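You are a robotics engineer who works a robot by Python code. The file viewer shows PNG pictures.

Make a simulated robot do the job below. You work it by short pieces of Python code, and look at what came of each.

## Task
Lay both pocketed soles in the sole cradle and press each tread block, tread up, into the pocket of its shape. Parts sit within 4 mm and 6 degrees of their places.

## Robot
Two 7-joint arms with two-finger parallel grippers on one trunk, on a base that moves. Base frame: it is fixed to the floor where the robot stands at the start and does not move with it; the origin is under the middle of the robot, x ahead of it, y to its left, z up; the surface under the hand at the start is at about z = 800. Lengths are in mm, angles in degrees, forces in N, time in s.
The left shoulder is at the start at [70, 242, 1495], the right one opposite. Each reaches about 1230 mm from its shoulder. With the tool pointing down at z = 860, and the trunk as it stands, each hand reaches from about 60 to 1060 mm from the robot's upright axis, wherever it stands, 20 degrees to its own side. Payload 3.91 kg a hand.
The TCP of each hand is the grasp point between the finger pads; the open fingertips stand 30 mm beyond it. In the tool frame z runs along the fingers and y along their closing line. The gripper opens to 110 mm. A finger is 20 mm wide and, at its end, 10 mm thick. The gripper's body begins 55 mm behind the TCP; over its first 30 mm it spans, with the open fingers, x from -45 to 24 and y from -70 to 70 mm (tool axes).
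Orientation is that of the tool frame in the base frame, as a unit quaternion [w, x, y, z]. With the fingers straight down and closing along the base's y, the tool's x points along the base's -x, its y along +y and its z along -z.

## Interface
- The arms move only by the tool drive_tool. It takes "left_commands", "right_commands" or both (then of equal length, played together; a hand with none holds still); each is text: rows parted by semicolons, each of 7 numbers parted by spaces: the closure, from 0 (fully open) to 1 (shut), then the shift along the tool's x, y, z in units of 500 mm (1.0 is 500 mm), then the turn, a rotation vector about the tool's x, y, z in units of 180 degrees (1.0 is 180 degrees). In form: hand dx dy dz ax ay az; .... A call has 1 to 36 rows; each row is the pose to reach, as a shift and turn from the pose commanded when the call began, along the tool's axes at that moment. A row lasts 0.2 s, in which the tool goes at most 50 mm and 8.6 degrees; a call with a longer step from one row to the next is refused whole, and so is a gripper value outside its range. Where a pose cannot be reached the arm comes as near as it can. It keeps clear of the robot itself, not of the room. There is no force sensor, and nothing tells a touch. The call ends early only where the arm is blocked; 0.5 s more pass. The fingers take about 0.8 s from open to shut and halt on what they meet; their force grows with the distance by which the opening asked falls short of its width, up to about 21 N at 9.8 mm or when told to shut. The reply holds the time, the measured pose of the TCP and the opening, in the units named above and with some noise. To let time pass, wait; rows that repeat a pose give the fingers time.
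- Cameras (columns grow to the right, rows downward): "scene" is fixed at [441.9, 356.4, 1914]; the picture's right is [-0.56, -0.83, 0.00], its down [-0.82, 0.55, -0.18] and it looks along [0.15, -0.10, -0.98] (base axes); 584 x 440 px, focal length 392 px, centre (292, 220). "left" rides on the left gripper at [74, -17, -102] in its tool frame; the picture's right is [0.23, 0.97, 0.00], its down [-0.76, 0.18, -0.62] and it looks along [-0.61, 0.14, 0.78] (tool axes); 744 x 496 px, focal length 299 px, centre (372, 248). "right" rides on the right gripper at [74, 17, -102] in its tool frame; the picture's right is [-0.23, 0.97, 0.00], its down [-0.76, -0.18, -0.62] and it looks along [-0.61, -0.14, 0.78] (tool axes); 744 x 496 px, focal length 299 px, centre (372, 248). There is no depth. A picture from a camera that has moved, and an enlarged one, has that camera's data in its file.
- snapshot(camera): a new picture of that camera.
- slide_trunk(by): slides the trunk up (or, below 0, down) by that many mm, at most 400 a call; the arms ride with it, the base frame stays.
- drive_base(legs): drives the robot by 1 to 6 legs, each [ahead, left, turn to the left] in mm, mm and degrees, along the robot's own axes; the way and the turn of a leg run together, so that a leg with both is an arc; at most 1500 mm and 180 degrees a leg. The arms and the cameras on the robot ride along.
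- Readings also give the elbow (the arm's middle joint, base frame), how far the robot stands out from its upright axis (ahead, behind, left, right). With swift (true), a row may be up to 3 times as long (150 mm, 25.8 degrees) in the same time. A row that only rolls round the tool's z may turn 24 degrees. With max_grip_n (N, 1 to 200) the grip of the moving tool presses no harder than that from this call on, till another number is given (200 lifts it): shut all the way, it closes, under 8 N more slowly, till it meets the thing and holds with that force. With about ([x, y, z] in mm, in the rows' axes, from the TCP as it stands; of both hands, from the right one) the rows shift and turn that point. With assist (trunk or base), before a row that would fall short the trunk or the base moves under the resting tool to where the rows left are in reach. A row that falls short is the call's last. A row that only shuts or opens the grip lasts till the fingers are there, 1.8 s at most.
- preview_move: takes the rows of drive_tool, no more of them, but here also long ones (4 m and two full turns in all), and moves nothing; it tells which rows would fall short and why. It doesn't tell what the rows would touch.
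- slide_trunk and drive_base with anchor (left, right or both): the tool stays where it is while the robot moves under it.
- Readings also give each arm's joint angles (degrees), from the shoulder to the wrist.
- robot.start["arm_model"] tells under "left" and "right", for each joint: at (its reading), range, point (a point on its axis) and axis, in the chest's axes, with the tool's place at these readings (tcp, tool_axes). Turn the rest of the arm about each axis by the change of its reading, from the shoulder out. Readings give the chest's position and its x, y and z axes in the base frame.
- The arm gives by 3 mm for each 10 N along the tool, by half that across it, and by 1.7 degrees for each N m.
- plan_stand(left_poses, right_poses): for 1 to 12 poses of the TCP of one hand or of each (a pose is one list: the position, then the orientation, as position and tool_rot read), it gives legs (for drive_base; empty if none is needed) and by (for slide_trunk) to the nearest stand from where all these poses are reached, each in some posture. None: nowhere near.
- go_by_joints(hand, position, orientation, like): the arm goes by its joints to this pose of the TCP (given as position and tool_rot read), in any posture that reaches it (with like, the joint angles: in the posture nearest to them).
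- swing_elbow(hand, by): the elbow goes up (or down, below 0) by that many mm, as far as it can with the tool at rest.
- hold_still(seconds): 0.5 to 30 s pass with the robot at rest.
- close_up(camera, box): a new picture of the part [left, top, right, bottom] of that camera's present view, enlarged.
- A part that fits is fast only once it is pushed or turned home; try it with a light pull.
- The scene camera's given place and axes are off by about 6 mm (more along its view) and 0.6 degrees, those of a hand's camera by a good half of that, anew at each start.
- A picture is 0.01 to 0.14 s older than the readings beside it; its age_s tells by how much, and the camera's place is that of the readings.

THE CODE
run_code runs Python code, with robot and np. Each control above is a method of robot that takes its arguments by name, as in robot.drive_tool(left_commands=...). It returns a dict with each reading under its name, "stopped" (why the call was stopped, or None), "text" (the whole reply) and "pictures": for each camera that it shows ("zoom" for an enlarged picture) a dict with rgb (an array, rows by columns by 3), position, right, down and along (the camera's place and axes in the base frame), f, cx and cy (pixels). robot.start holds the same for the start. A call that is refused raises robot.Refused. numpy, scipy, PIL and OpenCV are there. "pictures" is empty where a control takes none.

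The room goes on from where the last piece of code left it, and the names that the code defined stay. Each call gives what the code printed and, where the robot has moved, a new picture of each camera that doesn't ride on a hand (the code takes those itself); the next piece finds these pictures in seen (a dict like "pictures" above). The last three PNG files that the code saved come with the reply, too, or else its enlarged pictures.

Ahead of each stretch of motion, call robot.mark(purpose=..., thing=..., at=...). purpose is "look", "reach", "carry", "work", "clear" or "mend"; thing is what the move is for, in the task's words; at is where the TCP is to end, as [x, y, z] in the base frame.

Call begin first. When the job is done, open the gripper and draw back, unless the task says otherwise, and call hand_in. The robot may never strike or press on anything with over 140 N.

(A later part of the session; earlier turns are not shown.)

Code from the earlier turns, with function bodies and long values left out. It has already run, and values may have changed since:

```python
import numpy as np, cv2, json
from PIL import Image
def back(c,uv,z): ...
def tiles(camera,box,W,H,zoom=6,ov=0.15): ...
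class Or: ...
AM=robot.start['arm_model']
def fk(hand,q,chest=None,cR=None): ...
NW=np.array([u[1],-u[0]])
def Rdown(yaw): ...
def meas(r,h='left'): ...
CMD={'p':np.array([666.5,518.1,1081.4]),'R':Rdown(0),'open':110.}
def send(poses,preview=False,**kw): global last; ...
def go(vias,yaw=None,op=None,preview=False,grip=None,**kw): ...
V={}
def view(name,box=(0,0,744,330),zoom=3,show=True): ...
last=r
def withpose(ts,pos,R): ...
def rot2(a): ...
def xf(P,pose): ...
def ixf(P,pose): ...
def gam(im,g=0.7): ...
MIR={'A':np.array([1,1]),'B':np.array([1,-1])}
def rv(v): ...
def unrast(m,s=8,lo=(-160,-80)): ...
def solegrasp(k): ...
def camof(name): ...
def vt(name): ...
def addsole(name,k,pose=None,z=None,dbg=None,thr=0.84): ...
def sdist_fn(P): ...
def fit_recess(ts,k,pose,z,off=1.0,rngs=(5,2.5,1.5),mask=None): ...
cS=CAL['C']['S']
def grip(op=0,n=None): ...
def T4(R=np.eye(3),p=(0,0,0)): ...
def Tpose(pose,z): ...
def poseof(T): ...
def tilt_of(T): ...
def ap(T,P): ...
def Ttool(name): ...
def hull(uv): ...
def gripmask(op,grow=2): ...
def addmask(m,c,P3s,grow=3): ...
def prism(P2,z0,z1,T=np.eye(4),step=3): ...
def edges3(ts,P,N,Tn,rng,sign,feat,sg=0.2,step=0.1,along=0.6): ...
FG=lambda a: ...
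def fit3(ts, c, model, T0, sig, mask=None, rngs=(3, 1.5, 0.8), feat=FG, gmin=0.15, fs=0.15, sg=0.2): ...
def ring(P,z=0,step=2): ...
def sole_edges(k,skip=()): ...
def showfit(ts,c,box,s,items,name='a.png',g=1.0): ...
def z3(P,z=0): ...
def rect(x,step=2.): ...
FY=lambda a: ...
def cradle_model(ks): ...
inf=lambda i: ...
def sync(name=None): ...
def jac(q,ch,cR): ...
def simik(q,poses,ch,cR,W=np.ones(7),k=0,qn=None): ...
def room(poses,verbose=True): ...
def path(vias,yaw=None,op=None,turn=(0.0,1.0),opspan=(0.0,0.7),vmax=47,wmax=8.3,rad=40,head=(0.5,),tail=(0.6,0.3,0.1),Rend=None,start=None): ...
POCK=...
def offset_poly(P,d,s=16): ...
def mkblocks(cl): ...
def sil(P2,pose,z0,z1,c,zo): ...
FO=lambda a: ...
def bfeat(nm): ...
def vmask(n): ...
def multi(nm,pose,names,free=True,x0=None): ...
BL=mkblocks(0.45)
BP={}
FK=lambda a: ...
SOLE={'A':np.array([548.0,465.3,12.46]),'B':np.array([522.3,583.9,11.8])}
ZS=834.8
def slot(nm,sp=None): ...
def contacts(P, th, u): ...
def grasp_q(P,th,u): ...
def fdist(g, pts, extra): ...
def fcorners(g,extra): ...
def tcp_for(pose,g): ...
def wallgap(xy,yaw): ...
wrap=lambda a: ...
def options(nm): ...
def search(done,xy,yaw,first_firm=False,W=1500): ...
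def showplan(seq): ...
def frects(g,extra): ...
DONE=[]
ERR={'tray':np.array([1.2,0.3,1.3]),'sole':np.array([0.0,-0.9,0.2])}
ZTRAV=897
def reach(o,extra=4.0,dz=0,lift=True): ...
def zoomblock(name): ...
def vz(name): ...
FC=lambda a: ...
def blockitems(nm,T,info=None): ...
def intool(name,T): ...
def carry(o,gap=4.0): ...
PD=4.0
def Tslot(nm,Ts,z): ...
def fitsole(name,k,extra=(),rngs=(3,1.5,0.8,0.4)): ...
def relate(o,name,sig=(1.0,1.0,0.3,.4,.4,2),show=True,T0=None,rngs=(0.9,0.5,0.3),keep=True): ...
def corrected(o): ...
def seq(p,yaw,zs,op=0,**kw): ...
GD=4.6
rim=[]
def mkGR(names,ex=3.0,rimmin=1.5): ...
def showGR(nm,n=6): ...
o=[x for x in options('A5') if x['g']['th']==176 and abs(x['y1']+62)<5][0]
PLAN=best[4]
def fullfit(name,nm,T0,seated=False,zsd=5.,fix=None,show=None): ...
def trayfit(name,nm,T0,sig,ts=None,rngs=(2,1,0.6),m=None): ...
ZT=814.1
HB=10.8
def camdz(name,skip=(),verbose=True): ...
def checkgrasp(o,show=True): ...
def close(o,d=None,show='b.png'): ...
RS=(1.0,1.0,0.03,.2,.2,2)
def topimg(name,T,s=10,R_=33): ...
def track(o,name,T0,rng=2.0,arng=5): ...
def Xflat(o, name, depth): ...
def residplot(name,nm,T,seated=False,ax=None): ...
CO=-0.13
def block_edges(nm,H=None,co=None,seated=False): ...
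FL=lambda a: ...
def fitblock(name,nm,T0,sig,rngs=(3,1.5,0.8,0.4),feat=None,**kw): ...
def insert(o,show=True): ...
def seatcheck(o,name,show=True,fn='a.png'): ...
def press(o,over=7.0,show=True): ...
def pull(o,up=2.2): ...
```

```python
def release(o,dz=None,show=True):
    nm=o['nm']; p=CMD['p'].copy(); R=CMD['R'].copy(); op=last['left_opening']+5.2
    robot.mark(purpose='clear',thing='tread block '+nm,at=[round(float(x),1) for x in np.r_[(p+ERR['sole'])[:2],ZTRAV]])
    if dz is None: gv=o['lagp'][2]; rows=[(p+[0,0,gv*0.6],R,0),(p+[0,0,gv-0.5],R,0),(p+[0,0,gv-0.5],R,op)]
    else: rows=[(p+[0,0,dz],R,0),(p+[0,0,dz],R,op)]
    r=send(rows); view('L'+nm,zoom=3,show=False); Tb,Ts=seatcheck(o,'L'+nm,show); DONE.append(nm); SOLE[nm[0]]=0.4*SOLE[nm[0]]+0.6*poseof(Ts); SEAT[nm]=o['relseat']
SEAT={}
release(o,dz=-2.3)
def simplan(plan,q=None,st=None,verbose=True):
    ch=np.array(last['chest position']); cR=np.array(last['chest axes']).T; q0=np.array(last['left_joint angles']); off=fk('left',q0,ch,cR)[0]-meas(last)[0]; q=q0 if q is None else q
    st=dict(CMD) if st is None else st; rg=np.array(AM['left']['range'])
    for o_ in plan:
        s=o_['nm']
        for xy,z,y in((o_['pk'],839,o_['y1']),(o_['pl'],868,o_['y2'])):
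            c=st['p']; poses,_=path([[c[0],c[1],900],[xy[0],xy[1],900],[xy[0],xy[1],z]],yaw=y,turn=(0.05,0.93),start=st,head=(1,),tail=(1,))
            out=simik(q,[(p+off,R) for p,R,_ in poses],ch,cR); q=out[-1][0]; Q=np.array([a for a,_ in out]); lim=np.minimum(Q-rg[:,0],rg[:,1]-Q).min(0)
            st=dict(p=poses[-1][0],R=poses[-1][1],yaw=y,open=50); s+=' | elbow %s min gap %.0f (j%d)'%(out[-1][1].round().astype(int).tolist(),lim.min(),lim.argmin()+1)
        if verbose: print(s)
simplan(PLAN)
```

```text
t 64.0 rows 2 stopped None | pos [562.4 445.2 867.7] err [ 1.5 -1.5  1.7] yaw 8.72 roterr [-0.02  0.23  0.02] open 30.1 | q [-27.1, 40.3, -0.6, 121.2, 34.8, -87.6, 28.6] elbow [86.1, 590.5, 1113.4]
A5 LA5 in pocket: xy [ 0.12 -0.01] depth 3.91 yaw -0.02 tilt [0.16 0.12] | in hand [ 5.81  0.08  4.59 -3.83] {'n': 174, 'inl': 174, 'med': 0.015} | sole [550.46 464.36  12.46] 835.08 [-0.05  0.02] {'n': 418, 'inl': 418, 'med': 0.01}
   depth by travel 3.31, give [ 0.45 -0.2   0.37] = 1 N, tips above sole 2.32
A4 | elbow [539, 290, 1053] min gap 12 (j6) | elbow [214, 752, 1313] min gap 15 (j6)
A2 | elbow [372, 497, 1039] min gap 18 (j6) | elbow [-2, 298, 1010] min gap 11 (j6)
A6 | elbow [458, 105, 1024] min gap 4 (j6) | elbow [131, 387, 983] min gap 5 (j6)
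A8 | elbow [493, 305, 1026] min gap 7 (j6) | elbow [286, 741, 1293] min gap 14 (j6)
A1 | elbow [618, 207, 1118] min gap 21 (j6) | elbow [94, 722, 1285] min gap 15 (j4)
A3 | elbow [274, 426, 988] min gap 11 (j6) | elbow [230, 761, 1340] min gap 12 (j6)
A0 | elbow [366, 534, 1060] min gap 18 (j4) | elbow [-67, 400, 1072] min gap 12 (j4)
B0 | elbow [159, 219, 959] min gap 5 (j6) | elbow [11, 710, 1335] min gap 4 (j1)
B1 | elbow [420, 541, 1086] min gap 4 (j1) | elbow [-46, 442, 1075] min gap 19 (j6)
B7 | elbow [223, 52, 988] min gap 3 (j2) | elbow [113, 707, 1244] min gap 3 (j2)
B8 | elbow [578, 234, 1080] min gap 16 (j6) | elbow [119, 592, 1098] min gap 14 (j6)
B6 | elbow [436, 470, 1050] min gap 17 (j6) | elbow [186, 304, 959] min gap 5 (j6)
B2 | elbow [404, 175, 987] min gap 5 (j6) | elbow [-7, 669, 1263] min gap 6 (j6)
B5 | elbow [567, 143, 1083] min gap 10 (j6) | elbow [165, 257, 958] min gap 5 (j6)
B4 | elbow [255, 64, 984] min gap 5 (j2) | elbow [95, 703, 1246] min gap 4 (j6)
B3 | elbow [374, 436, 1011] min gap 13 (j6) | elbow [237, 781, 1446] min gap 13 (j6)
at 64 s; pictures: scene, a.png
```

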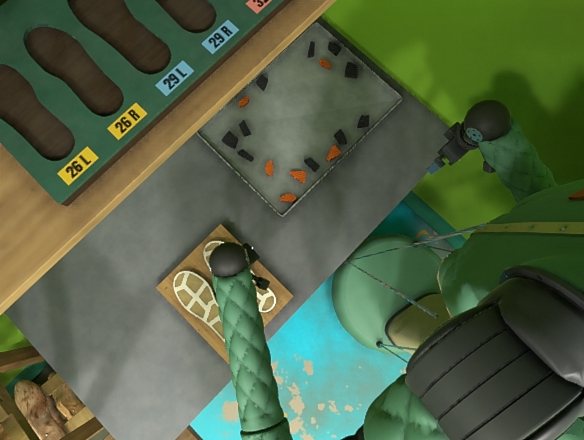

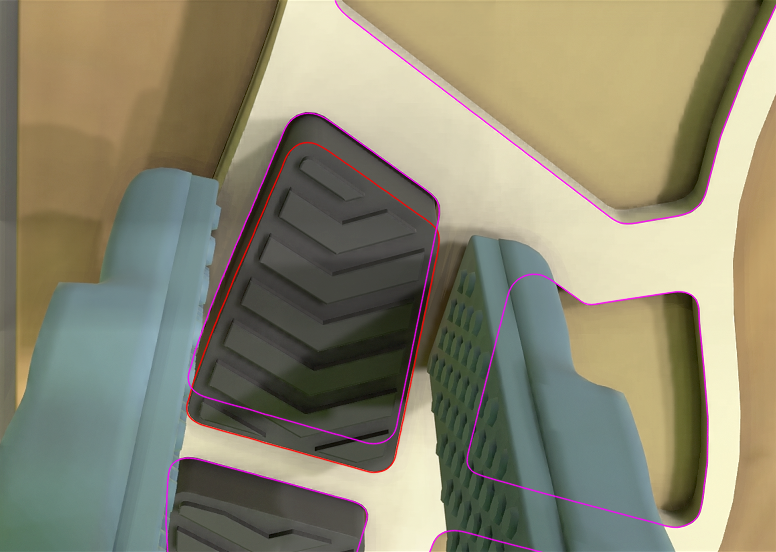

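```python
def swung(q,dz):
    ch=np.array(last['chest position']); cR=np.array(last['chest axes']).T; q=np.array(q,float); P,R,pts=fk('left',q,ch,cR); z0=pts[3][2]
    for it in range(400):
        p,r_,pts,J=jac(q,ch,cR); n=np.linalg.svd(J)[2][-1]; s=np.sign(fk('left',q+n*0.01,ch,cR)[2][3][2]-pts[3][2])
        if pts[3][2]-z0>=dz: break
        q=simik(q+s*n*1.5,[(P,R)],ch,cR)[0][0]
    return q
for dz in(150,280):
    print('lift',dz); simplan(PLAN,q=swung(last['left_joint angles'],dz))
Image.fromarray(np.zeros((8,8,3),np.uint8)).save('a.png')
```

```text
lift 150
A4 | elbow [571, 345, 1087] min gap 19 (j6) | elbow [265, 765, 1360] min gap 21 (j6)
A2 | elbow [430, 535, 1086] min gap 21 (j4) | elbow [-8, 536, 1109] min gap 14 (j4)
A6 | elbow [522, 190, 1042] min gap 8 (j6) | elbow [118, 595, 1101] min gap 10 (j6)
A8 | elbow [528, 393, 1069] min gap 17 (j6) | elbow [322, 750, 1333] min gap 21 (j6)
A1 | elbow [645, 231, 1147] min gap 25 (j2) | elbow [235, 772, 1386] min gap 15 (j4)
A3 | elbow [352, 523, 1049] min gap 15 (j4) | elbow [270, 767, 1369] min gap 17 (j4)
A0 | elbow [424, 584, 1123] min gap 18 (j4) | elbow [71, 711, 1277] min gap 12 (j4)
B0 | elbow [228, 490, 1014] min gap 12 (j4) | elbow [254, 783, 1483] min gap 15 (j4)
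B1 | elbow [437, 559, 1108] min gap 18 (j4) | elbow [-50, 551, 1151] min gap 19 (j4)
B7 | elbow [248, 146, 963] min gap 5 (j6) | elbow [189, 763, 1353] min gap 5 (j6)
B8 | elbow [590, 245, 1090] min gap 18 (j6) | elbow [127, 647, 1152] min gap 16 (j6)
B6 | elbow [448, 493, 1068] min gap 20 (j6) | elbow [149, 361, 974] min gap 7 (j6)
B2 | elbow [403, 229, 982] min gap 5 (j6) | elbow [40, 719, 1325] min gap 7 (j6)
B5 | elbow [577, 156, 1088] min gap 9 (j1) | elbow [134, 291, 965] min gap 5 (j6)
B4 | elbow [271, 104, 973] min gap 5 (j6) | elbow [139, 741, 1305] min gap 5 (j6)
B3 | elbow [388, 447, 1020] min gap 14 (j6) | elbow [243, 782, 1450] min gap 15 (j6)
lift 280
A4 | elbow [686, 411, 1256] min gap 21 (j4) | elbow [347, 766, 1422] min gap 23 (j4)
A2 | elbow [629, 542, 1285] min gap 21 (j4) | elbow [299, 768, 1385] min gap 14 (j4)
A6 | elbow [677, 274, 1190] min gap 14 (j4) | elbow [326, 764, 1387] min gap 27 (j4)
A8 | elbow [641, 482, 1237] min gap 28 (j4) | elbow [403, 748, 1410] min gap 28 (j3)
A1 | elbow [715, 246, 1254] min gap 27 (j2) | elbow [299, 774, 1422] min gap 15 (j4)
A3 | elbow [553, 594, 1239] min gap 15 (j4) | elbow [354, 764, 1422] min gap 17 (j4)
A0 | elbow [593, 601, 1314] min gap 18 (j4) | elbow [289, 773, 1406] min gap 12 (j4)
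B0 | elbow [477, 649, 1237] min gap 12 (j4) | elbow [231, 783, 1474] min gap 15 (j4)
B1 | elbow [594, 600, 1313] min gap 18 (j4) | elbow [250, 782, 1460] min gap 19 (j4)
B7 | elbow [579, 457, 1141] min gap 15 (j4) | elbow [293, 778, 1448] min gap 23 (j4)
B8 | elbow [723, 276, 1273] min gap 29 (j4) | elbow [321, 772, 1430] min gap 32 (j4)
B6 | elbow [618, 575, 1316] min gap 35 (j4) | elbow [304, 774, 1423] min gap 31 (j4)
B2 | elbow [607, 550, 1257] min gap 31 (j4) | elbow [234, 783, 1471] min gap 22 (j4)
B5 | elbow [713, 222, 1249] min gap 19 (j4) | elbow [264, 781, 1450] min gap 24 (j4)
B4 | elbow [645, 380, 1175] min gap 20 (j4) | elbow [313, 776, 1454] min gap 10 (j3)
B3 | elbow [707, 442, 1333] min gap 11 (j3) | elbow [270, 781, 1466] min gap -8 (j3)
at 64 s; pictures: a.png
```

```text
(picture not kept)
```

```python
def margin(o,ex):
    nm=o['nm'];g=o['g']; C=xf(fcorners(g,ex),BP[nm]); m=min(((C-a)@n).min() for a,n in rim)
    for b in BL:
        if b!=nm and b not in DONE and np.linalg.norm(BP[b][:2]-BP[nm][:2])<100: m=min(m,fdist(g,ixf(xf(BL[b],BP[b]),BP[nm]),ex))
    return m
def bestextra(o):
    E=np.arange(2,6.1,0.25); s=[min(e,margin(o,e)) for e in E]; i=int(np.argmax(s)); return E[i],s[i]
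def reach(o,dz=0):
    nm=o['nm']; g=o['g']; extra,mg=bestextra(o); pk=tcp_for(BP[nm],g); y1=o['y1']+wrap(BP[nm][2]+g['th']-o['y1']+90)%180-90
    print(nm,'finger room %.1f mm (opening +%.1f a side)'%(mg,extra)); assert mg>=4.2 or dz>0
    tgt=np.r_[pk,ZT-GD+30]; c=CMD['p'].copy(); t=tgt-ERR['tray']+[0,0,dz]
    robot.mark(purpose='reach',thing='tread block '+nm,at=[round(float(x),1) for x in tgt])
    L=np.linalg.norm(t[:2]-c[:2])+2*ZTRAV-c[2]-t[2]
    kw=dict(yaw=y1,op=g['W']+2*extra,turn=(25/L,1-45/L),opspan=(30/L,0.6),rad=28,head=(0.3,0.6),tail=(0.7,0.45,0.25,0.15,0.1,0.05))
    vias=[[c[0],c[1],ZTRAV],[t[0],t[1],ZTRAV-8],t]
    poses,_=path(vias,**kw); ws,wg,lim=room(poses)
    assert ws>20 and wg>0 and lim.min()>3 and len(poses)<=36
    r=go(vias,**kw); return view('G'+nm,zoom=3,show=False)
def close(o,d=None,show='b.png'):
    nm=o['nm']
    if d is None: r=grip(0)
    else:
        p=CMD['p']+d; R=CMD['R'].copy(); r=send([(p,R,CMD['open']),(p,R,0)])
    v=view('H'+nm,zoom=3,show=False); dz,sd=camdz('H'+nm,skip=(nm,))
    # grip depth: this view's estimate, fused with the one before closing
    dH=ZT+dz-(Ttool('H'+nm)[2,3]-30); dG=intool('G'+nm,o['Tg'])[2]-(0 if d is None else d[2]); w=1/sd**2/(1/sd**2+1/(o['sdG']**2+0.3**2)); dep=w*dH+(1-w)*dG
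    T0=o['Tg'].copy(); T0[2,3]=Ttool('H'+nm)[2,3]-30+dep; T,i_=fitblock('H'+nm,nm,T0,[2,2,0.02,.15,.15,4],rngs=(2.5,1.5,1.0,0.6,0.35)); o['X']=np.linalg.inv(Ttool('H'+nm))@T
    print(nm,'held: opening %.1f (W %.1f)'%(r['left_opening'],o['g']['W']),intool('H'+nm,T).round(2),'(depth %.2f/%.2f)'%(dG,dH),'turned %.1f'%wrap(poseof(T)[2]-poseof(o['Tg'])[2]),'tilt',tilt_of(T).round(2),inf(i_))
    if show: showfit(vz('H'+nm),camof('H'+nm),np.array([290,135,484,273]),4,blockitems(nm,T,i_),g=0.7,name=show)
    return T,i_
def checkgrasp(o,show=True):
    nm=o['nm'];g=o['g'];name='G'+nm; dz,o['sdG']=camdz(name)
    T,i_=fitblock(name,nm,Tpose(BP[nm],ZT+dz),[1.5,1.5,0.02,.05,.05,1.5],rngs=(2.5,1.3,0.9,0.6,0.35)); a=intool(name,T); s=1 if abs(wrap(a[3]-g['th']))<90 else -1
    e=np.array([a[0]+s*g['u'],a[1]+s*g['yc'],a[2]-GD]); R=Ttool(name)[:3,:3]; ew=R@[-e[0],e[1],-e[2]]   # block minus where it should be
    print(nm,'seen',np.r_[poseof(T)[:2]-BP[nm][:2],wrap(poseof(T)[2]-BP[nm][2])].round(2),inf(i_),'| off ahead %.2f left %.2f depth %.2f th %.1f'%(e[0],e[1],a[2],wrap(2*(a[3]-g['th']))/2),'| world',ew.round(2))
    if show: showfit(vz(name),camof(name),np.array([290,135,484,273]),4,blockitems(nm,T,i_),g=0.7)
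    o['Tg']=T; o['ew']=ew; o['e']=e; o['ig']=i_; o['eth']=wrap(2*(a[3]-g['th']))/2; return T,a
def relate(o,name,sig=RS,show=True,T0=None,rngs=(0.8,0.5,0.3)):
    nm=o['nm']; Tb,ib=fitblock(name,nm,Ttool(name)@o['X'] if T0 is None else T0,sig,rngs=rngs); Ts,is_=fitsole(name,nm[0],[(nm,Tb)])
    S_=Tslot(nm,Ts,0); bot=ap(Tb,[0,0,-HB]); d=bot-S_[:3,3]; dy=wrap(poseof(Tb)[2]-poseof(Ts)[2]); rel=np.linalg.inv(Ts)@Tb
    print(nm,name,'offset %.2f %.2f gap %.2f yaw %.2f tilt'%(d[0],d[1],d[2],dy),tilt_of(rel).round(2),'| in hand',intool(name,Tb).round(2),inf(ib),'| sole',poseof(Ts).round(2),round(Ts[2,3],2),inf(is_))
    pt=ap(np.linalg.inv(Ts),Ttool(name)[:3,3])@Ts[:3,:3].T; o['hist']=[(name,pt,CMD['p'].copy(),CMD['yaw'])]
    o.update(Tb=Tb,Ts=Ts,d=d,dy=dy,name=name,ib=ib,isole=is_)
    if show: showfit(vz(name),camof(name),np.array([290,135,484,273]),4,blockitems(nm,Tb,ib)+[(ap(Ts,z3(P*MIR[nm[0]])),(255,0,255),'l') for P in POCK],g=0.7)
    return d,dy
def pickcarry(o):
    T,a=checkgrasp(o); e=o['e']; assert o['ig']['inl']>0.8*o['ig']['n'] and abs(o['eth'])<2.5
    if o.get('dz',0)==0: ERR['tray']=ERR['tray']-0.5*o['ew']
    need=abs(e[0])>(1.3 if o['g']['stab']<3 or o['g']['need']>2 else 2.2) or abs(e[1])>1.6 or not(-0.8<e[2]<1.1)
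    T,i_=close(o,d=o['ew'] if need else None)
    assert abs(last['left_opening']-o['g']['W'])<3 and i_['inl']>0.8*i_['n']
    carry(o); d,dy=relate(o,'P'+o['nm']); ERR['sole']=ERR['sole']+0.4*(d-[0,0,4])
o=PLAN.pop(0); reach(o); pickcarry(o)
```

```text
A4 finger room 6.0 mm (opening +6.0 a side)
shelf gap 225 wall gap 16 limit gaps [39.0, 30.0, 116.0, 21.0, 128.0, 12.0, 138.0] end elbow [ 538.  290. 1053.]
t 68.8 rows 19 stopped None | pos [1003.8   88.5  841.4] err [ 0.  -2.1  2.3] yaw 6.42 roterr [ 0.25 -0.33  0.29] open 47.8 | q [30.3, 7.2, -30.7, 69.2, 20.2, -92.3, 31.8] elbow [537.4, 289.9, 1047.6]
   cam GA4 [('A8', [0.5, 0.1]), ('A4', [-2.8, 2.0])] -> dz -2.63 +- 0.36 res 1.14
A4 seen [-2.01  2.86  0.73] {'n': 116, 'inl': 106, 'med': 0.101} | off ahead -1.39 left 4.17 depth 0.04 th -0.5 | world [-1.81  4.   -4.56]
t 69.7 rows 2 stopped None | pos [1001.5   92.5  835.7] err [-0.5 -2.1  1.2] yaw 6.42 roterr [ 0.24 -0.22  0.29] open 0.1 | q [30.0, 7.5, -30.6, 69.1, 20.3, -92.1, 31.6] elbow [535.7, 295.2, 1046.1]
   cam HA4 [('A8', [0.2, -0.9])] -> dz -0.18 +- 0.53 res 0.03
A4 held: opening 0.1 (W 36.1) [  2.43   4.64   6.15 -98.68] (depth 4.60/8.16) turned -1.9 tilt [0.   0.01] {'n': 41, 'inl': 36, 'med': 0.097}
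Traceback (most recent call last):
  File "code72", line 54, in <module>
    o=PLAN.pop(0); reach(o); pickcarry(o)
                             ~~~~~~~~~^^^
  File "code72", line 52, in pickcarry
    assert abs(last['left_opening']-o['g']['W'])<3 and i_['inl']>0.8*i_['n']
           ^^^^^^^^^^^^^^^^^^^^^^^^^^^^^^^^^^^^^^^^^^^^^^^^^^^^^^^^^^^^^^^^^
AssertionError
at 70 s; pictures: scene, a.png, b.png
```

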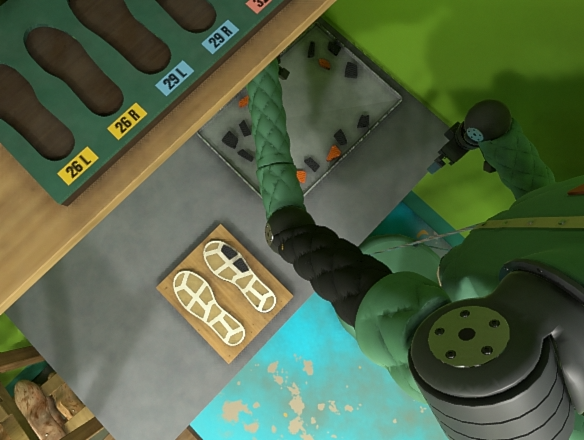

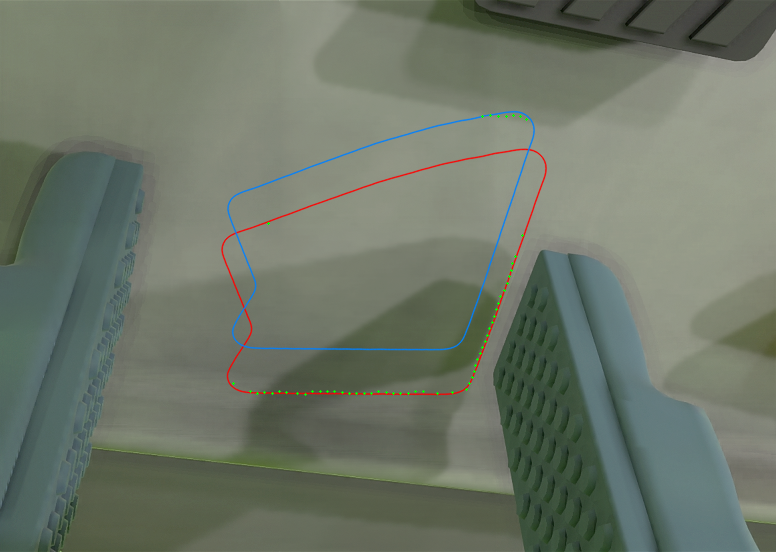

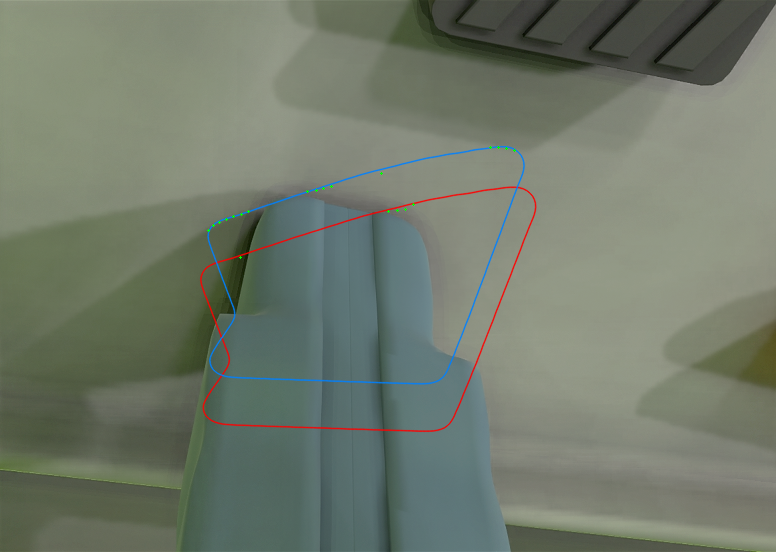

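```python
ERR['tray']=np.array([0.2,-1.3,1.2])
T4_=tiles('scene',[190,10,410,225],584,440); T4c=withpose(T4_,cS['pos'],cS['R'])
O2=Or(T4c,630,1060,-220,320,ZT,2.6); im=gam(O2.im,0.6).copy()
for nm,po in BP.items():
    if nm not in DONE: O2.draw(im,xf(BL[nm],po),(255,0,0))
Image.fromarray(im).save('a.png')
Image.fromarray(gam(np.vstack([V['GA4']['c']['rgb'][:340],V['GA5']['c']['rgb'][:420]]),0.7)).save('b.png')
```

```text
at 70 s; pictures: a.png, b.png
```

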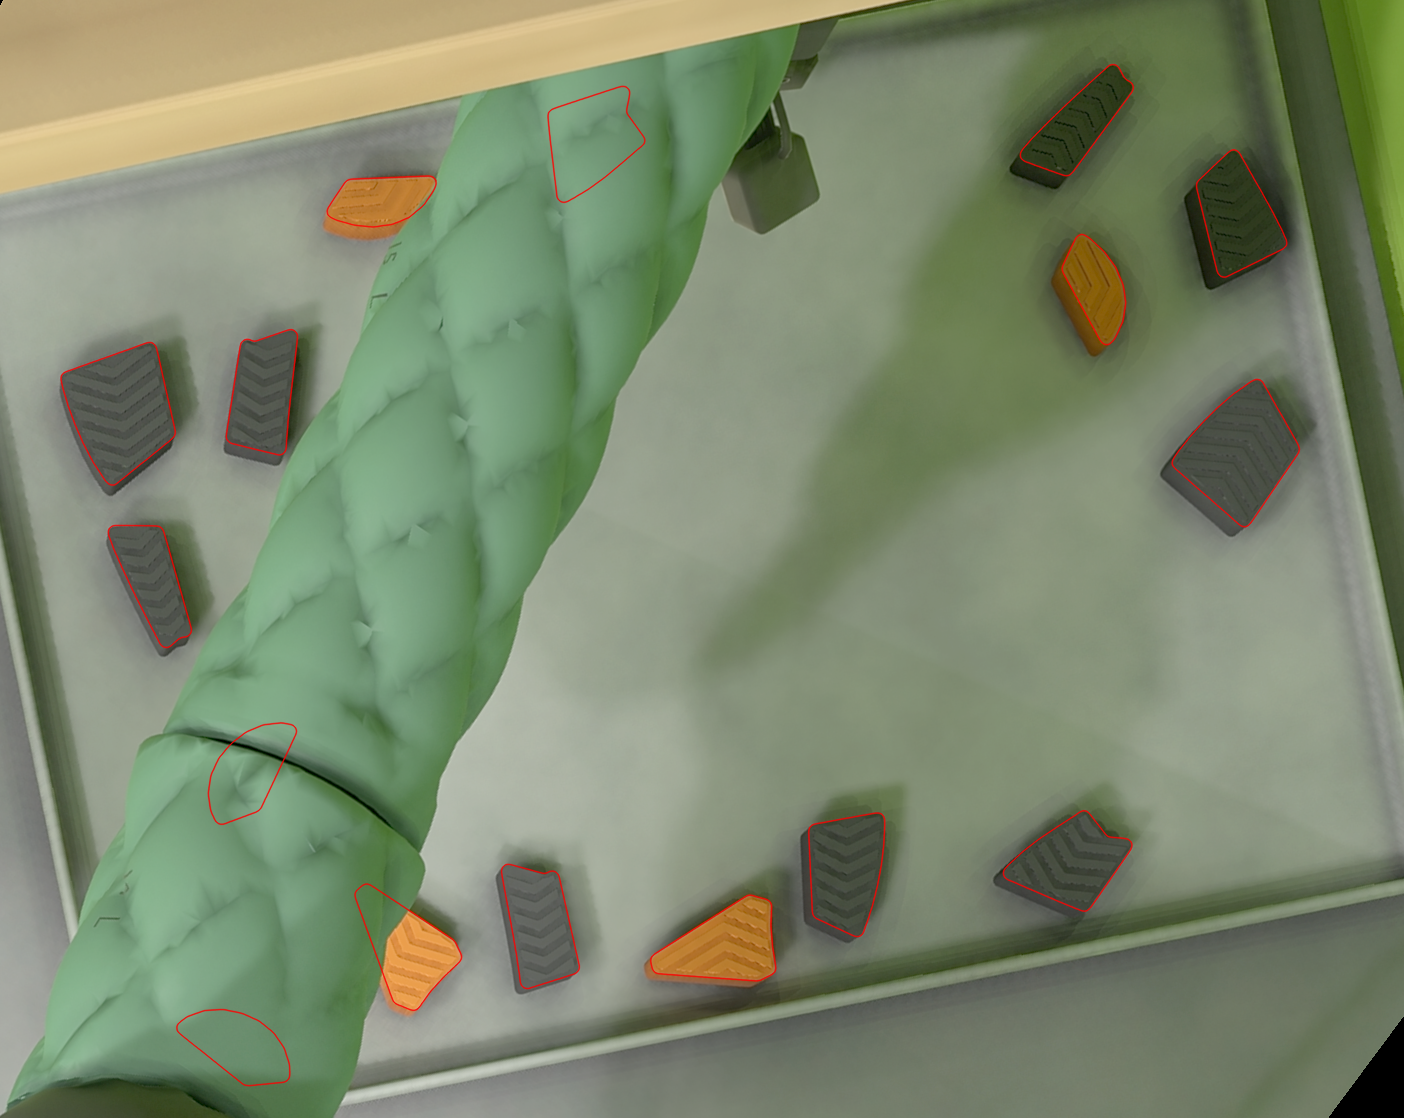

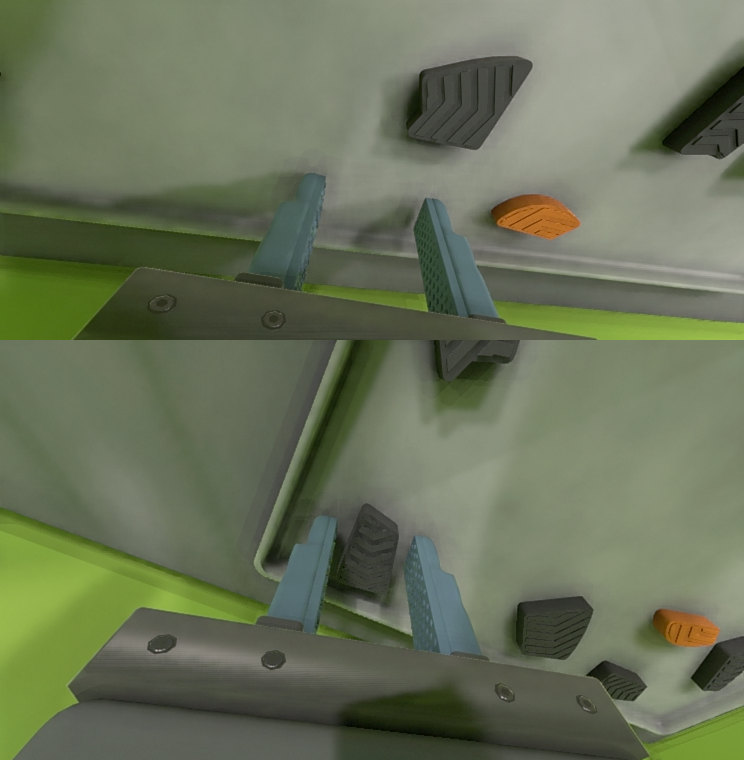

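```python
c=camof('HA4'); p0=back(camof('GA4'),(463,108),ZT)[:2]; print(p0); best=[]
for a in np.arange(80,140,6.):
    T,i_=trayfit('GA4','A4',Tpose(np.r_[p0,a],ZT),[6,6,.01,.01,.01,8],ts=vt('GA4'),rngs=(5,3,1.5,0.8,0.5),m=gripmask(48)); best.append((i_['inl'],poseof(T),inf(i_)))
best.sort(key=lambda b:-b[0]); print(best[0]); 
T,i_=trayfit('HA4','A4',Tpose(best[0][1],ZT),[2,2,.01,.01,.01,2],ts=vt('HA4'),rngs=(2,1,0.5),m=gripmask(0)); print(poseof(T),inf(i_))
print('old',BP['A4']); BP['A4']=(best[0][1]+poseof(T))/2-[0.35,-0.4,0]; print('new',BP['A4'])
_=showfit(vt('HA4'),c,np.array([330,0,620,260]),3,blockitems('A4',T,i_),g=0.7)
mkGR(['A4','A8','B2']); showGR('A4')
O=[x for x in options('A4') if x['g']['th']==80 and abs(x['g']['u'])<4 and abs(x['y1'])<60]; o=O[0]; showplan([o]); print(bestextra(o))
```

```text
[948.62185983 107.83468367]
(266, array([947.64389886, 108.55364016,  95.94775157]), {'n': 303, 'inl': 266, 'med': 0.067})
[947.67853296 108.01438132  96.12409106] {'n': 311, 'inl': 262, 'med': 0.065}
old [1005.88940856   92.64892105  106.1311304 ]
new [947.31121591 108.68401074  96.03592131]
A4
   th  80 u   2 W 36.1 need 0.0 stab 9.7 xc 1.9 rim 58.4 cost 0.0 ['A3', 'A6'] []
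   th  23 u   9 W 33.1 need 0.0 stab 5.6 xc 4.6 rim 42.5 cost 0.8 ['A6'] []
   th  80 u   8 W 36.1 need 0.0 stab 3.7 xc 1.9 rim 64.2 cost 1.2 ['A6'] []
   th 134 u   8 W 50.7 need 0.0 stab 1.8 xc 1.4 rim 48.4 cost 4.3 ['A3'] []
   th  55 u  -5 W 38.6 need 0.0 stab 0.7 xc -5.3 rim 41.3 cost 5.4 ['A6'] []
   th 109 u  11 W 40.7 need 0.0 stab 1.2 xc 10.6 rim 67.5 cost 7.1 ['A3', 'A6'] []
A4 th  80 u   2 W 36.1 need 0.0 stab 9.7 xc 1.9 rim 58 yaw -4 -> -88 wall 67
(np.float64(6.0), np.float64(6.0))
at 70 s; pictures: a.png
```

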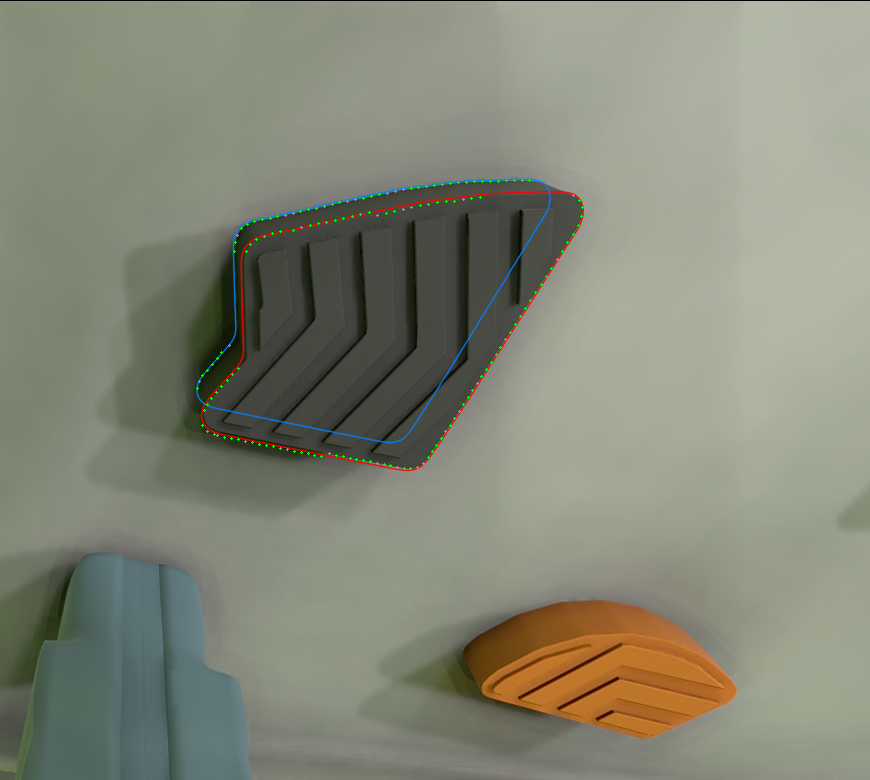

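```python
def good(i_,n=150): return i_['n']>=n and i_['inl']>0.9*i_['n'] and i_['med']<0.06
def pickcarry(o):
    T,a=checkgrasp(o); e=o['e']; assert good(o['ig'],200) and abs(o['eth'])<2.5,'block not as expected'
    if o.get('dz',0)==0: ERR['tray']=ERR['tray']-0.5*o['ew']
    need=abs(e[0])>(1.3 if o['g']['stab']<3 or o['g']['need']>2 else 2.2) or abs(e[1])>1.6 or not(-0.8<e[2]<1.1)
    T,i_=close(o,d=o['ew'] if need else None)
    assert abs(last['left_opening']-o['g']['W'])<3 and good(i_,120),'grip not as expected'
    carry(o); d,dy=relate(o,'P'+o['nm'])
    if good(o['ib'],100) and good(o['isole'],150): ERR['sole']=ERR['sole']+0.4*(d-[0,0,4])
g=o['g']; pk=tcp_for(BP['A4'],g); tgt=np.r_[pk,ZT-GD+30]; ERR['tray']=np.array([-0.3,-1.6,1.3]); t=tgt-ERR['tray']; c=CMD['p'].copy()
robot.mark(purpose='mend',thing='tread block A4, found shifted',at=[round(float(x),1) for x in tgt])
r=go([[c[0]-4,c[1],856],[t[0]+2,t[1],856],t],yaw=o['y1'],op=g['W']+12,turn=(0.1,0.7),opspan=(0.0,0.35),rad=12,vmax=22,head=(0.5,),tail=(0.6,0.3,0.1))
v=view('GA4',zoom=3,show=False); pickcarry(o)
```

```text
t 71.5 rows 7 stopped None | pos [944.7 108.4 839.4] err [-0.7  0.4  1.2] yaw -3.67 roterr [ 0.11 -0.23  0.3 ] open 48.8 | q [24.9, 11.8, -32.5, 79.3, 22.3, -94.6, 25.0] elbow [491.6, 335.6, 1025.1]
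   cam GA4 [('B2', [-0.3, 0.6]), ('A4', [-0.3, 0.8])] -> dz -0.17 +- 0.30 res 0.05
A4 seen [-0.28  0.93  0.14] {'n': 327, 'inl': 324, 'med': 0.036} | off ahead 0.05 left -0.97 depth 4.36 th 0.2 | world [-0.01 -0.97 -0.25]
t 72.3 rows 1 stopped None | pos [945.2 108.2 839.5] err [-0.2  0.2  1.3] yaw -4.13 roterr [-0.   -0.11 -0.16] open 34.4 | q [25.1, 11.9, -32.5, 79.2, 22.5, -94.6, 24.5] elbow [497.9, 336.8, 1027.6]
   cam HA4 [('B2', [-0.4, 0.5])] -> dz 0.09 +- 0.52 res 0.02
A4 held: opening 34.4 (W 36.1) [   1.87    2.32    4.49 -100.3 ] (depth 4.36/4.72) turned -0.1 tilt [-0.01 -0.12] {'n': 261, 'inl': 261, 'med': 0.02}
shelf gap 185 wall gap 65 limit gaps [48.0, 35.0, 114.0, 22.0, 113.0, 14.0, 125.0] end elbow [ 213.  750. 1322.]
t 77.2 rows 19 stopped None | pos [566.4 490.4 875.4] err [-0.5 -1.6  1.3] yaw -87.89 roterr [ 0.16  0.   -0.02] open 34.4 | q [-15.4, 73.3, -29.6, 119.6, 48.7, -62.8, -45.4] elbow [225.7, 755.6, 1318.7]
A4 PA4 offset 0.09 0.86 gap 3.72 yaw -0.02 tilt [0.13 0.28] | in hand [   1.82    2.34    4.5  -100.25] {'n': 261, 'inl': 261, 'med': 0.041} | sole [549.55 463.75  12.33] 835.18 {'n': 833, 'inl': 833, 'med': 0.027}
at 77 s; pictures: scene, b.png, v.png, a.png
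```

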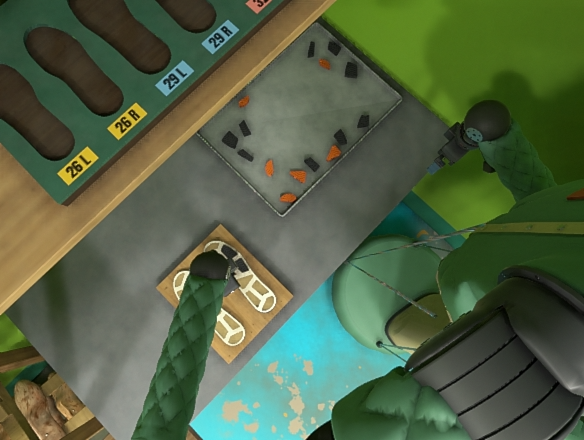

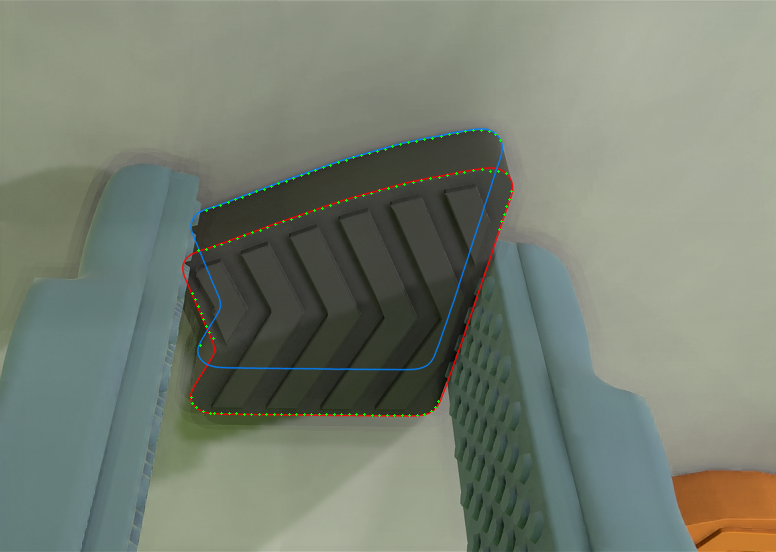

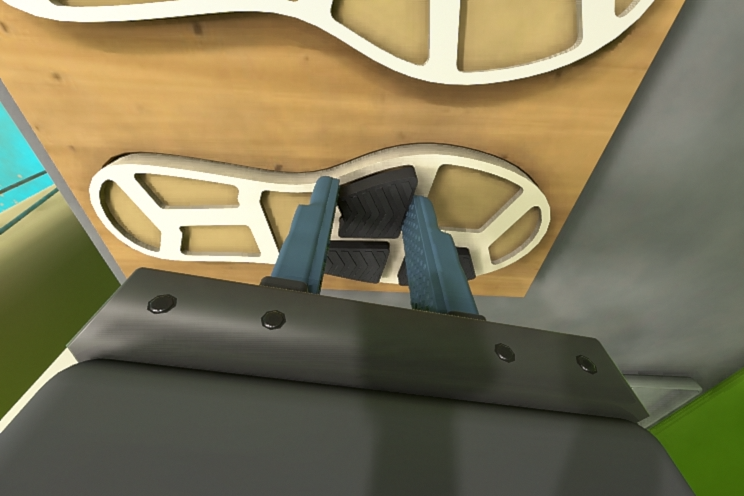

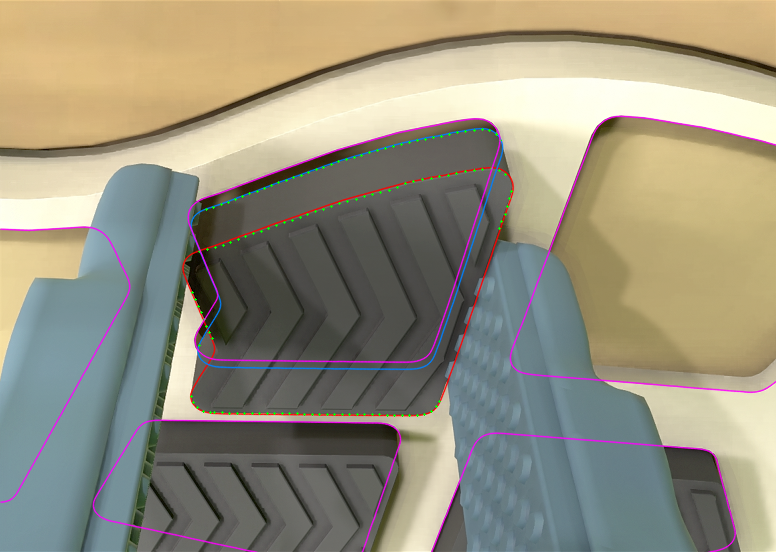

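```python
def seat(o,dopull=False,over=7.0):
    assert good(o['ib'],100) and good(o['isole'],150) and np.hypot(*o['d'][:2])<4.5 and abs(o['dy'])<4
    dep,lag=insert(o,show=False); assert dep>1.6 and lag[2]<1.6,'did not enter'
    press(o,over=over); assert o['seat']>3.3 and o['lagp'][2]>5.5,'press not as expected'
    if dopull:
        assert pull(o)<0.7; release(o,dz=-2.3)
    else: release(o)
seat(o)
```

```text
t 78.3 rows 4 stopped None | pos [566.2 488.9 868.2] err [-0.6 -2.2  0.8] yaw -87.89 roterr [ 0.16  0.   -0.04] open 34.4 | q [-15.1, 72.5, -30.0, 119.0, 48.2, -62.9, -45.7] elbow [223.8, 752.1, 1313.2]
A4 entered: xy [-0.18 -0.39] depth 3.00 yaw -0.01 | in hand [   1.89    2.39    4.49 -100.26] {'n': 180, 'inl': 180, 'med': 0.053} | moved minus commanded [-0.13 -0.36  0.  ] | sole [549.3  463.47  12.39] 834.72 {'n': 830, 'inl': 830, 'med': 0.028}
t 79.1 rows 3 stopped None | pos [566.6 489.4 866.4] err [-0.3 -2.   7. ] yaw -87.89 roterr [ 0.16  0.   -0.04] open 34.7 | q [-14.9, 72.2, -30.1, 118.6, 48.3, -62.9, -46.0] elbow [222.9, 752.5, 1310.2]
A4 JA4 in pocket: xy [ 0.07 -0.22] depth 3.94 yaw 0.11 tilt [0.04 0.2 ] | in hand [   1.73    2.4     4.71 -100.38] {'n': 182, 'inl': 182, 'med': 0.05} | sole [549.61 463.82  12.49] 834.27 [0.05 0.05] {'n': 825, 'inl': 825, 'med': 0.027}
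   depth by travel 4.21, give [-0.05 -0.39  6.79] = 23 N, tips above sole 2.15
t 80.2 rows 3 stopped None | pos [567.4 489.7 868. ] err [ 0.5 -1.7  2.3] yaw -87.73 roterr [-0.16 -0.17  0.12] open 39.8 | q [-15.3, 72.6, -30.0, 118.9, 48.4, -62.1, -45.7] elbow [225.6, 754.9, 1312.6]
A4 LA4 in pocket: xy [ 0.02 -0.2 ] depth 4.05 yaw 0.04 tilt [0.09 0.19] | in hand [   1.69    1.78    4.08 -100.33] {'n': 241, 'inl': 241, 'med': 0.034} | sole [550.07 463.91  12.42] 835.2 [-0.01  0.03] {'n': 804, 'inl': 804, 'med': 0.027}
   depth by travel 3.68, give [ 0.37 -0.25  1.03] = 3 N, tips above sole 2.68
at 80 s; pictures: scene, a.png
```

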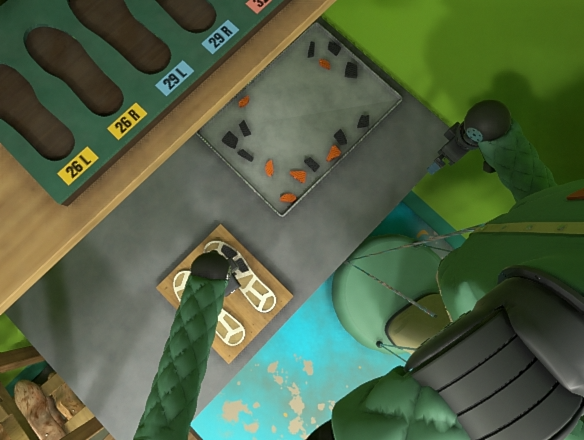

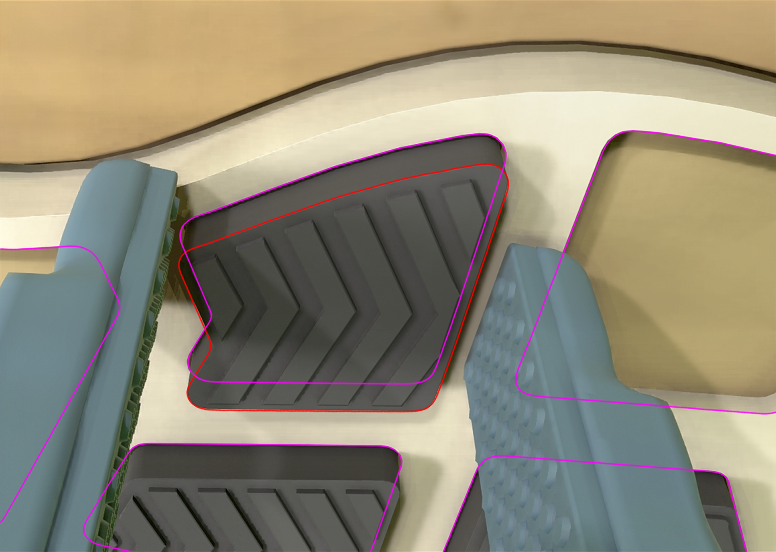

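```python
def simplan(plan,q=None,st=None,verbose=True):
    ch=np.array(last['chest position']); cR=np.array(last['chest axes']).T; q0=np.array(last['left_joint angles']); off=fk('left',q0,ch,cR)[0]-meas(last)[0]; q=q0 if q is None else q
    st=dict(CMD) if st is None else st; rg=np.array(AM['left']['range']); G=[];S=[];E=[];QS=[]
    for o_ in plan:
        s=o_['nm']
        for xy,z,y in((o_['pk'],839,o_['y1']),(o_['pl'],868,o_['y2'])):
            c=st['p']
            if np.linalg.norm(c[:2]-xy)<1: continue
            poses,_=path([[c[0],c[1],900],[xy[0],xy[1],900],[xy[0],xy[1],z]],yaw=y,turn=(0.05,0.93),start=st,head=(1,),tail=(1,))
            out=simik(q,[(p+off,R) for p,R,_ in poses],ch,cR); q=out[-1][0]; Q=np.array([a for a,_ in out]); lim=np.minimum(Q-rg[:,0],rg[:,1]-Q).min(0); el=np.array([e for _,e in out]); QS.append(q)
            sg=(np.hypot(np.maximum(715-el[:,:2]@NW,0),np.maximum(1380-el[:,2],0))-70).min(); G.append(lim.min()); S.append(sg); E.append(np.hypot(el[:,0]-170,el[:,1]).min())
            st=dict(p=poses[-1][0],R=poses[-1][1],yaw=y,open=50); s+=' | elbow %s gap %.0f (j%d) shelf %.0f'%(out[-1][1].round().astype(int).tolist(),lim.min(),lim.argmin()+1,sg)
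        if verbose: print(s)
    return min(G),min(S),min(E),QS
o=PLAN[0]; *_,QS=simplan(PLAN[:1]); stA=dict(p=np.r_[o['pk'],839],R=Rdown(o['y1']),yaw=o['y1'],open=50)
for dz in(0,60,100,130,160,200):
    q=swung(QS[0],dz); print(dz,np.round(simplan(PLAN,q=q,st=stA,verbose=False)[:3]),q.round())
Image.fromarray(np.zeros((8,8,3),np.uint8)).save('a.png')
```

```text
A2 | elbow [374, 498, 1039] gap 18 (j6) shelf 271 | elbow [-3, 302, 1011] gap 11 (j6) shelf 348
0 [  3. 198.  75.] [ 14.  31. -50. 109.  31. -93. -47.]
60 [-51. -70. 294.] [ 27.  38. -67. 109.  39. -85. -36.]
100 [  7.  90. 342.] [ 35.  40. -78. 109.  43. -80. -30.]
130 [ 11.  66. 425.] [ 41.  40. -85. 109.  46. -77. -27.]
160 [ 12.  36. 486.] [ 47.  40. -93. 109.  48. -73. -23.]
200 [ 12.  -3. 556.] [  56.   39. -104.  109.   51.  -68.  -19.]
at 80 s; pictures: a.png
```

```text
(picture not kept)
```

```python
def corrected(o):
    d,dy=o['d'],o['dy']; arm=(ap(o['Tb'],[0,0,-HB])-Ttool(o['name'])[:3,3])[:2]; n=np.linalg.norm(d[:2]); k=1-min(0.25*n,0.3)/max(n,1e-6)
    sh=-d[:2]*k-(rot2(-dy)@arm-arm); return CMD['p']+np.r_[sh,0],CMD['yaw']-dy
o=PLAN.pop(0); reach(o)
r=robot.swing_elbow(hand='left',by=120); last=r; print(r['stopped'],r['t'],r['left_position'],r['left_tool_rot'],r['left_joint angles'],r['left_elbow'], (meas(r)[0]-CMD['p']).round(1))
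v=view('GA2',zoom=3,show=False); T,a=checkgrasp(o)
```

```text
A2 finger room 6.0 mm (opening +6.0 a side)
shelf gap 190 wall gap 289 limit gaps [51.0, 54.0, 97.0, 21.0, 114.0, 18.0, 125.0] end elbow [ 374.  498. 1039.]
t 84.0 rows 16 stopped None | pos [703.5 117.4 839.3] err [-0.  -1.4  1.2] yaw -99.08 roterr [ 0.07 -0.09  0.08] open 58.7 | q [14.4, 31.8, -50.7, 109.1, 30.8, -92.4, -46.5] elbow [380.6, 504.5, 1038.8]
None 85.8 [704.5, 115.9, 839.4] [0.001, 0.761, 0.649, 0.001] [39.3, 40.5, -83.1, 109.3, 44.3, -78.1, -27.7] [518.9, 567.2, 1160.1] [ 1.  -2.9  1.3]
   cam GA2 [('A3', [0.8, -0.9]), ('A2', [0.8, -1.0])] -> dz 0.11 +- 0.46 res 0.03
A2 seen [ 0.82 -0.89  0.15] {'n': 351, 'inl': 347, 'med': 0.027} | off ahead -0.33 left -0.42 depth 5.19 th -0.1 | world [-0.36  0.39  0.59]
at 86 s; pictures: scene, a.png
```

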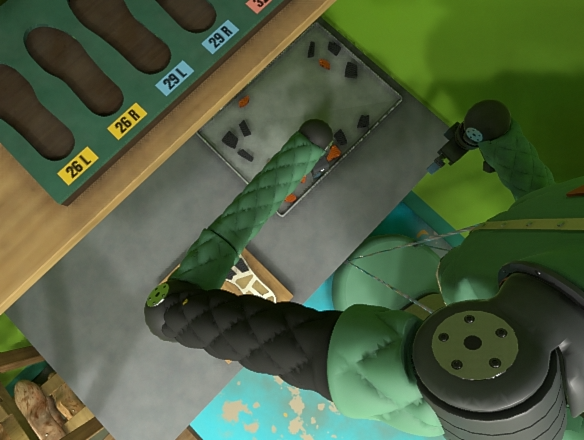

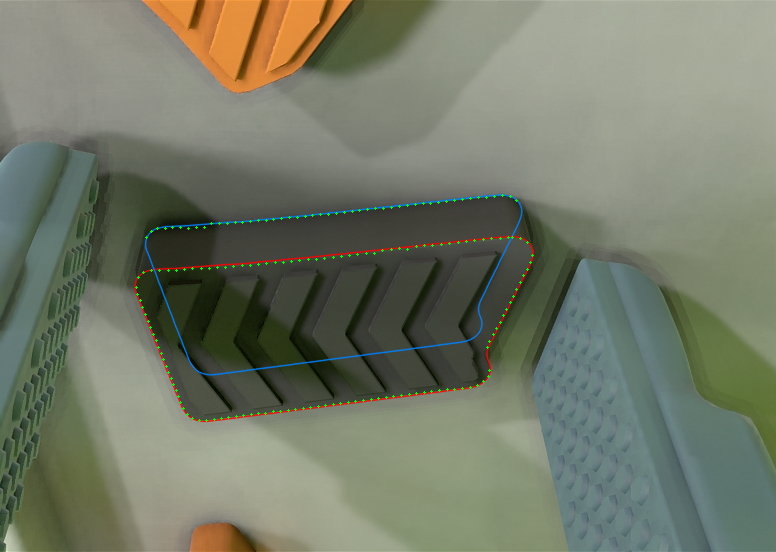

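```python
pickcarry(o)
```

```text
cam GA2 [('A3', [0.8, -0.9]), ('A2', [0.8, -1.0])] -> dz 0.11 +- 0.46 res 0.03
A2 seen [ 0.82 -0.89  0.15] {'n': 351, 'inl': 347, 'med': 0.027} | off ahead -0.33 left -0.42 depth 5.19 th -0.1 | world [-0.36  0.39  0.59]
t 86.8 rows 1 stopped None | pos [704.9 115.7 839.9] err [ 1.4 -3.1  1.8] yaw -99.08 roterr [ 0.15 -0.17  0.08] open 44.6 | q [39.3, 40.3, -83.1, 109.2, 44.4, -78.4, -27.8] elbow [520.9, 564.4, 1162.7]
   cam HA2 [('A3', [0.7, -1.5])] -> dz 0.10 +- 0.60 res 0.06
A2 held: opening 44.6 (W 46.1) [ 4.79  1.37  4.86 72.01] (depth 5.19/4.45) turned -0.2 tilt [ 0.01 -0.11] {'n': 295, 'inl': 290, 'med': 0.035}
shelf gap 160 wall gap 289 limit gaps [57.0, 64.0, 64.0, 13.0, 118.0, 31.0, 30.0] end elbow [ 237.  762. 1355.]
t 93.1 rows 30 stopped None | pos [487.5 431.  874.9] err [-0.4 -1.2  1.1] yaw 84.16 roterr [-0.08 -0.08 -0.28] open 44.6 | q [-9.4, 77.0, -46.8, 127.6, 38.7, -59.5, 141.5] elbow [242.5, 765.6, 1345.3]
A2 PA2 offset 0.57 -0.34 gap 3.85 yaw -0.48 tilt [-0.12 -0.2 ] | in hand [ 4.78  1.36  4.87 72.22] {'n': 293, 'inl': 293, 'med': 0.012} | sole [549.36 463.94  12.47] 835.01 {'n': 527, 'inl': 527, 'med': 0.032}
at 93 s; pictures: scene, b.png, v.png, a.png
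```

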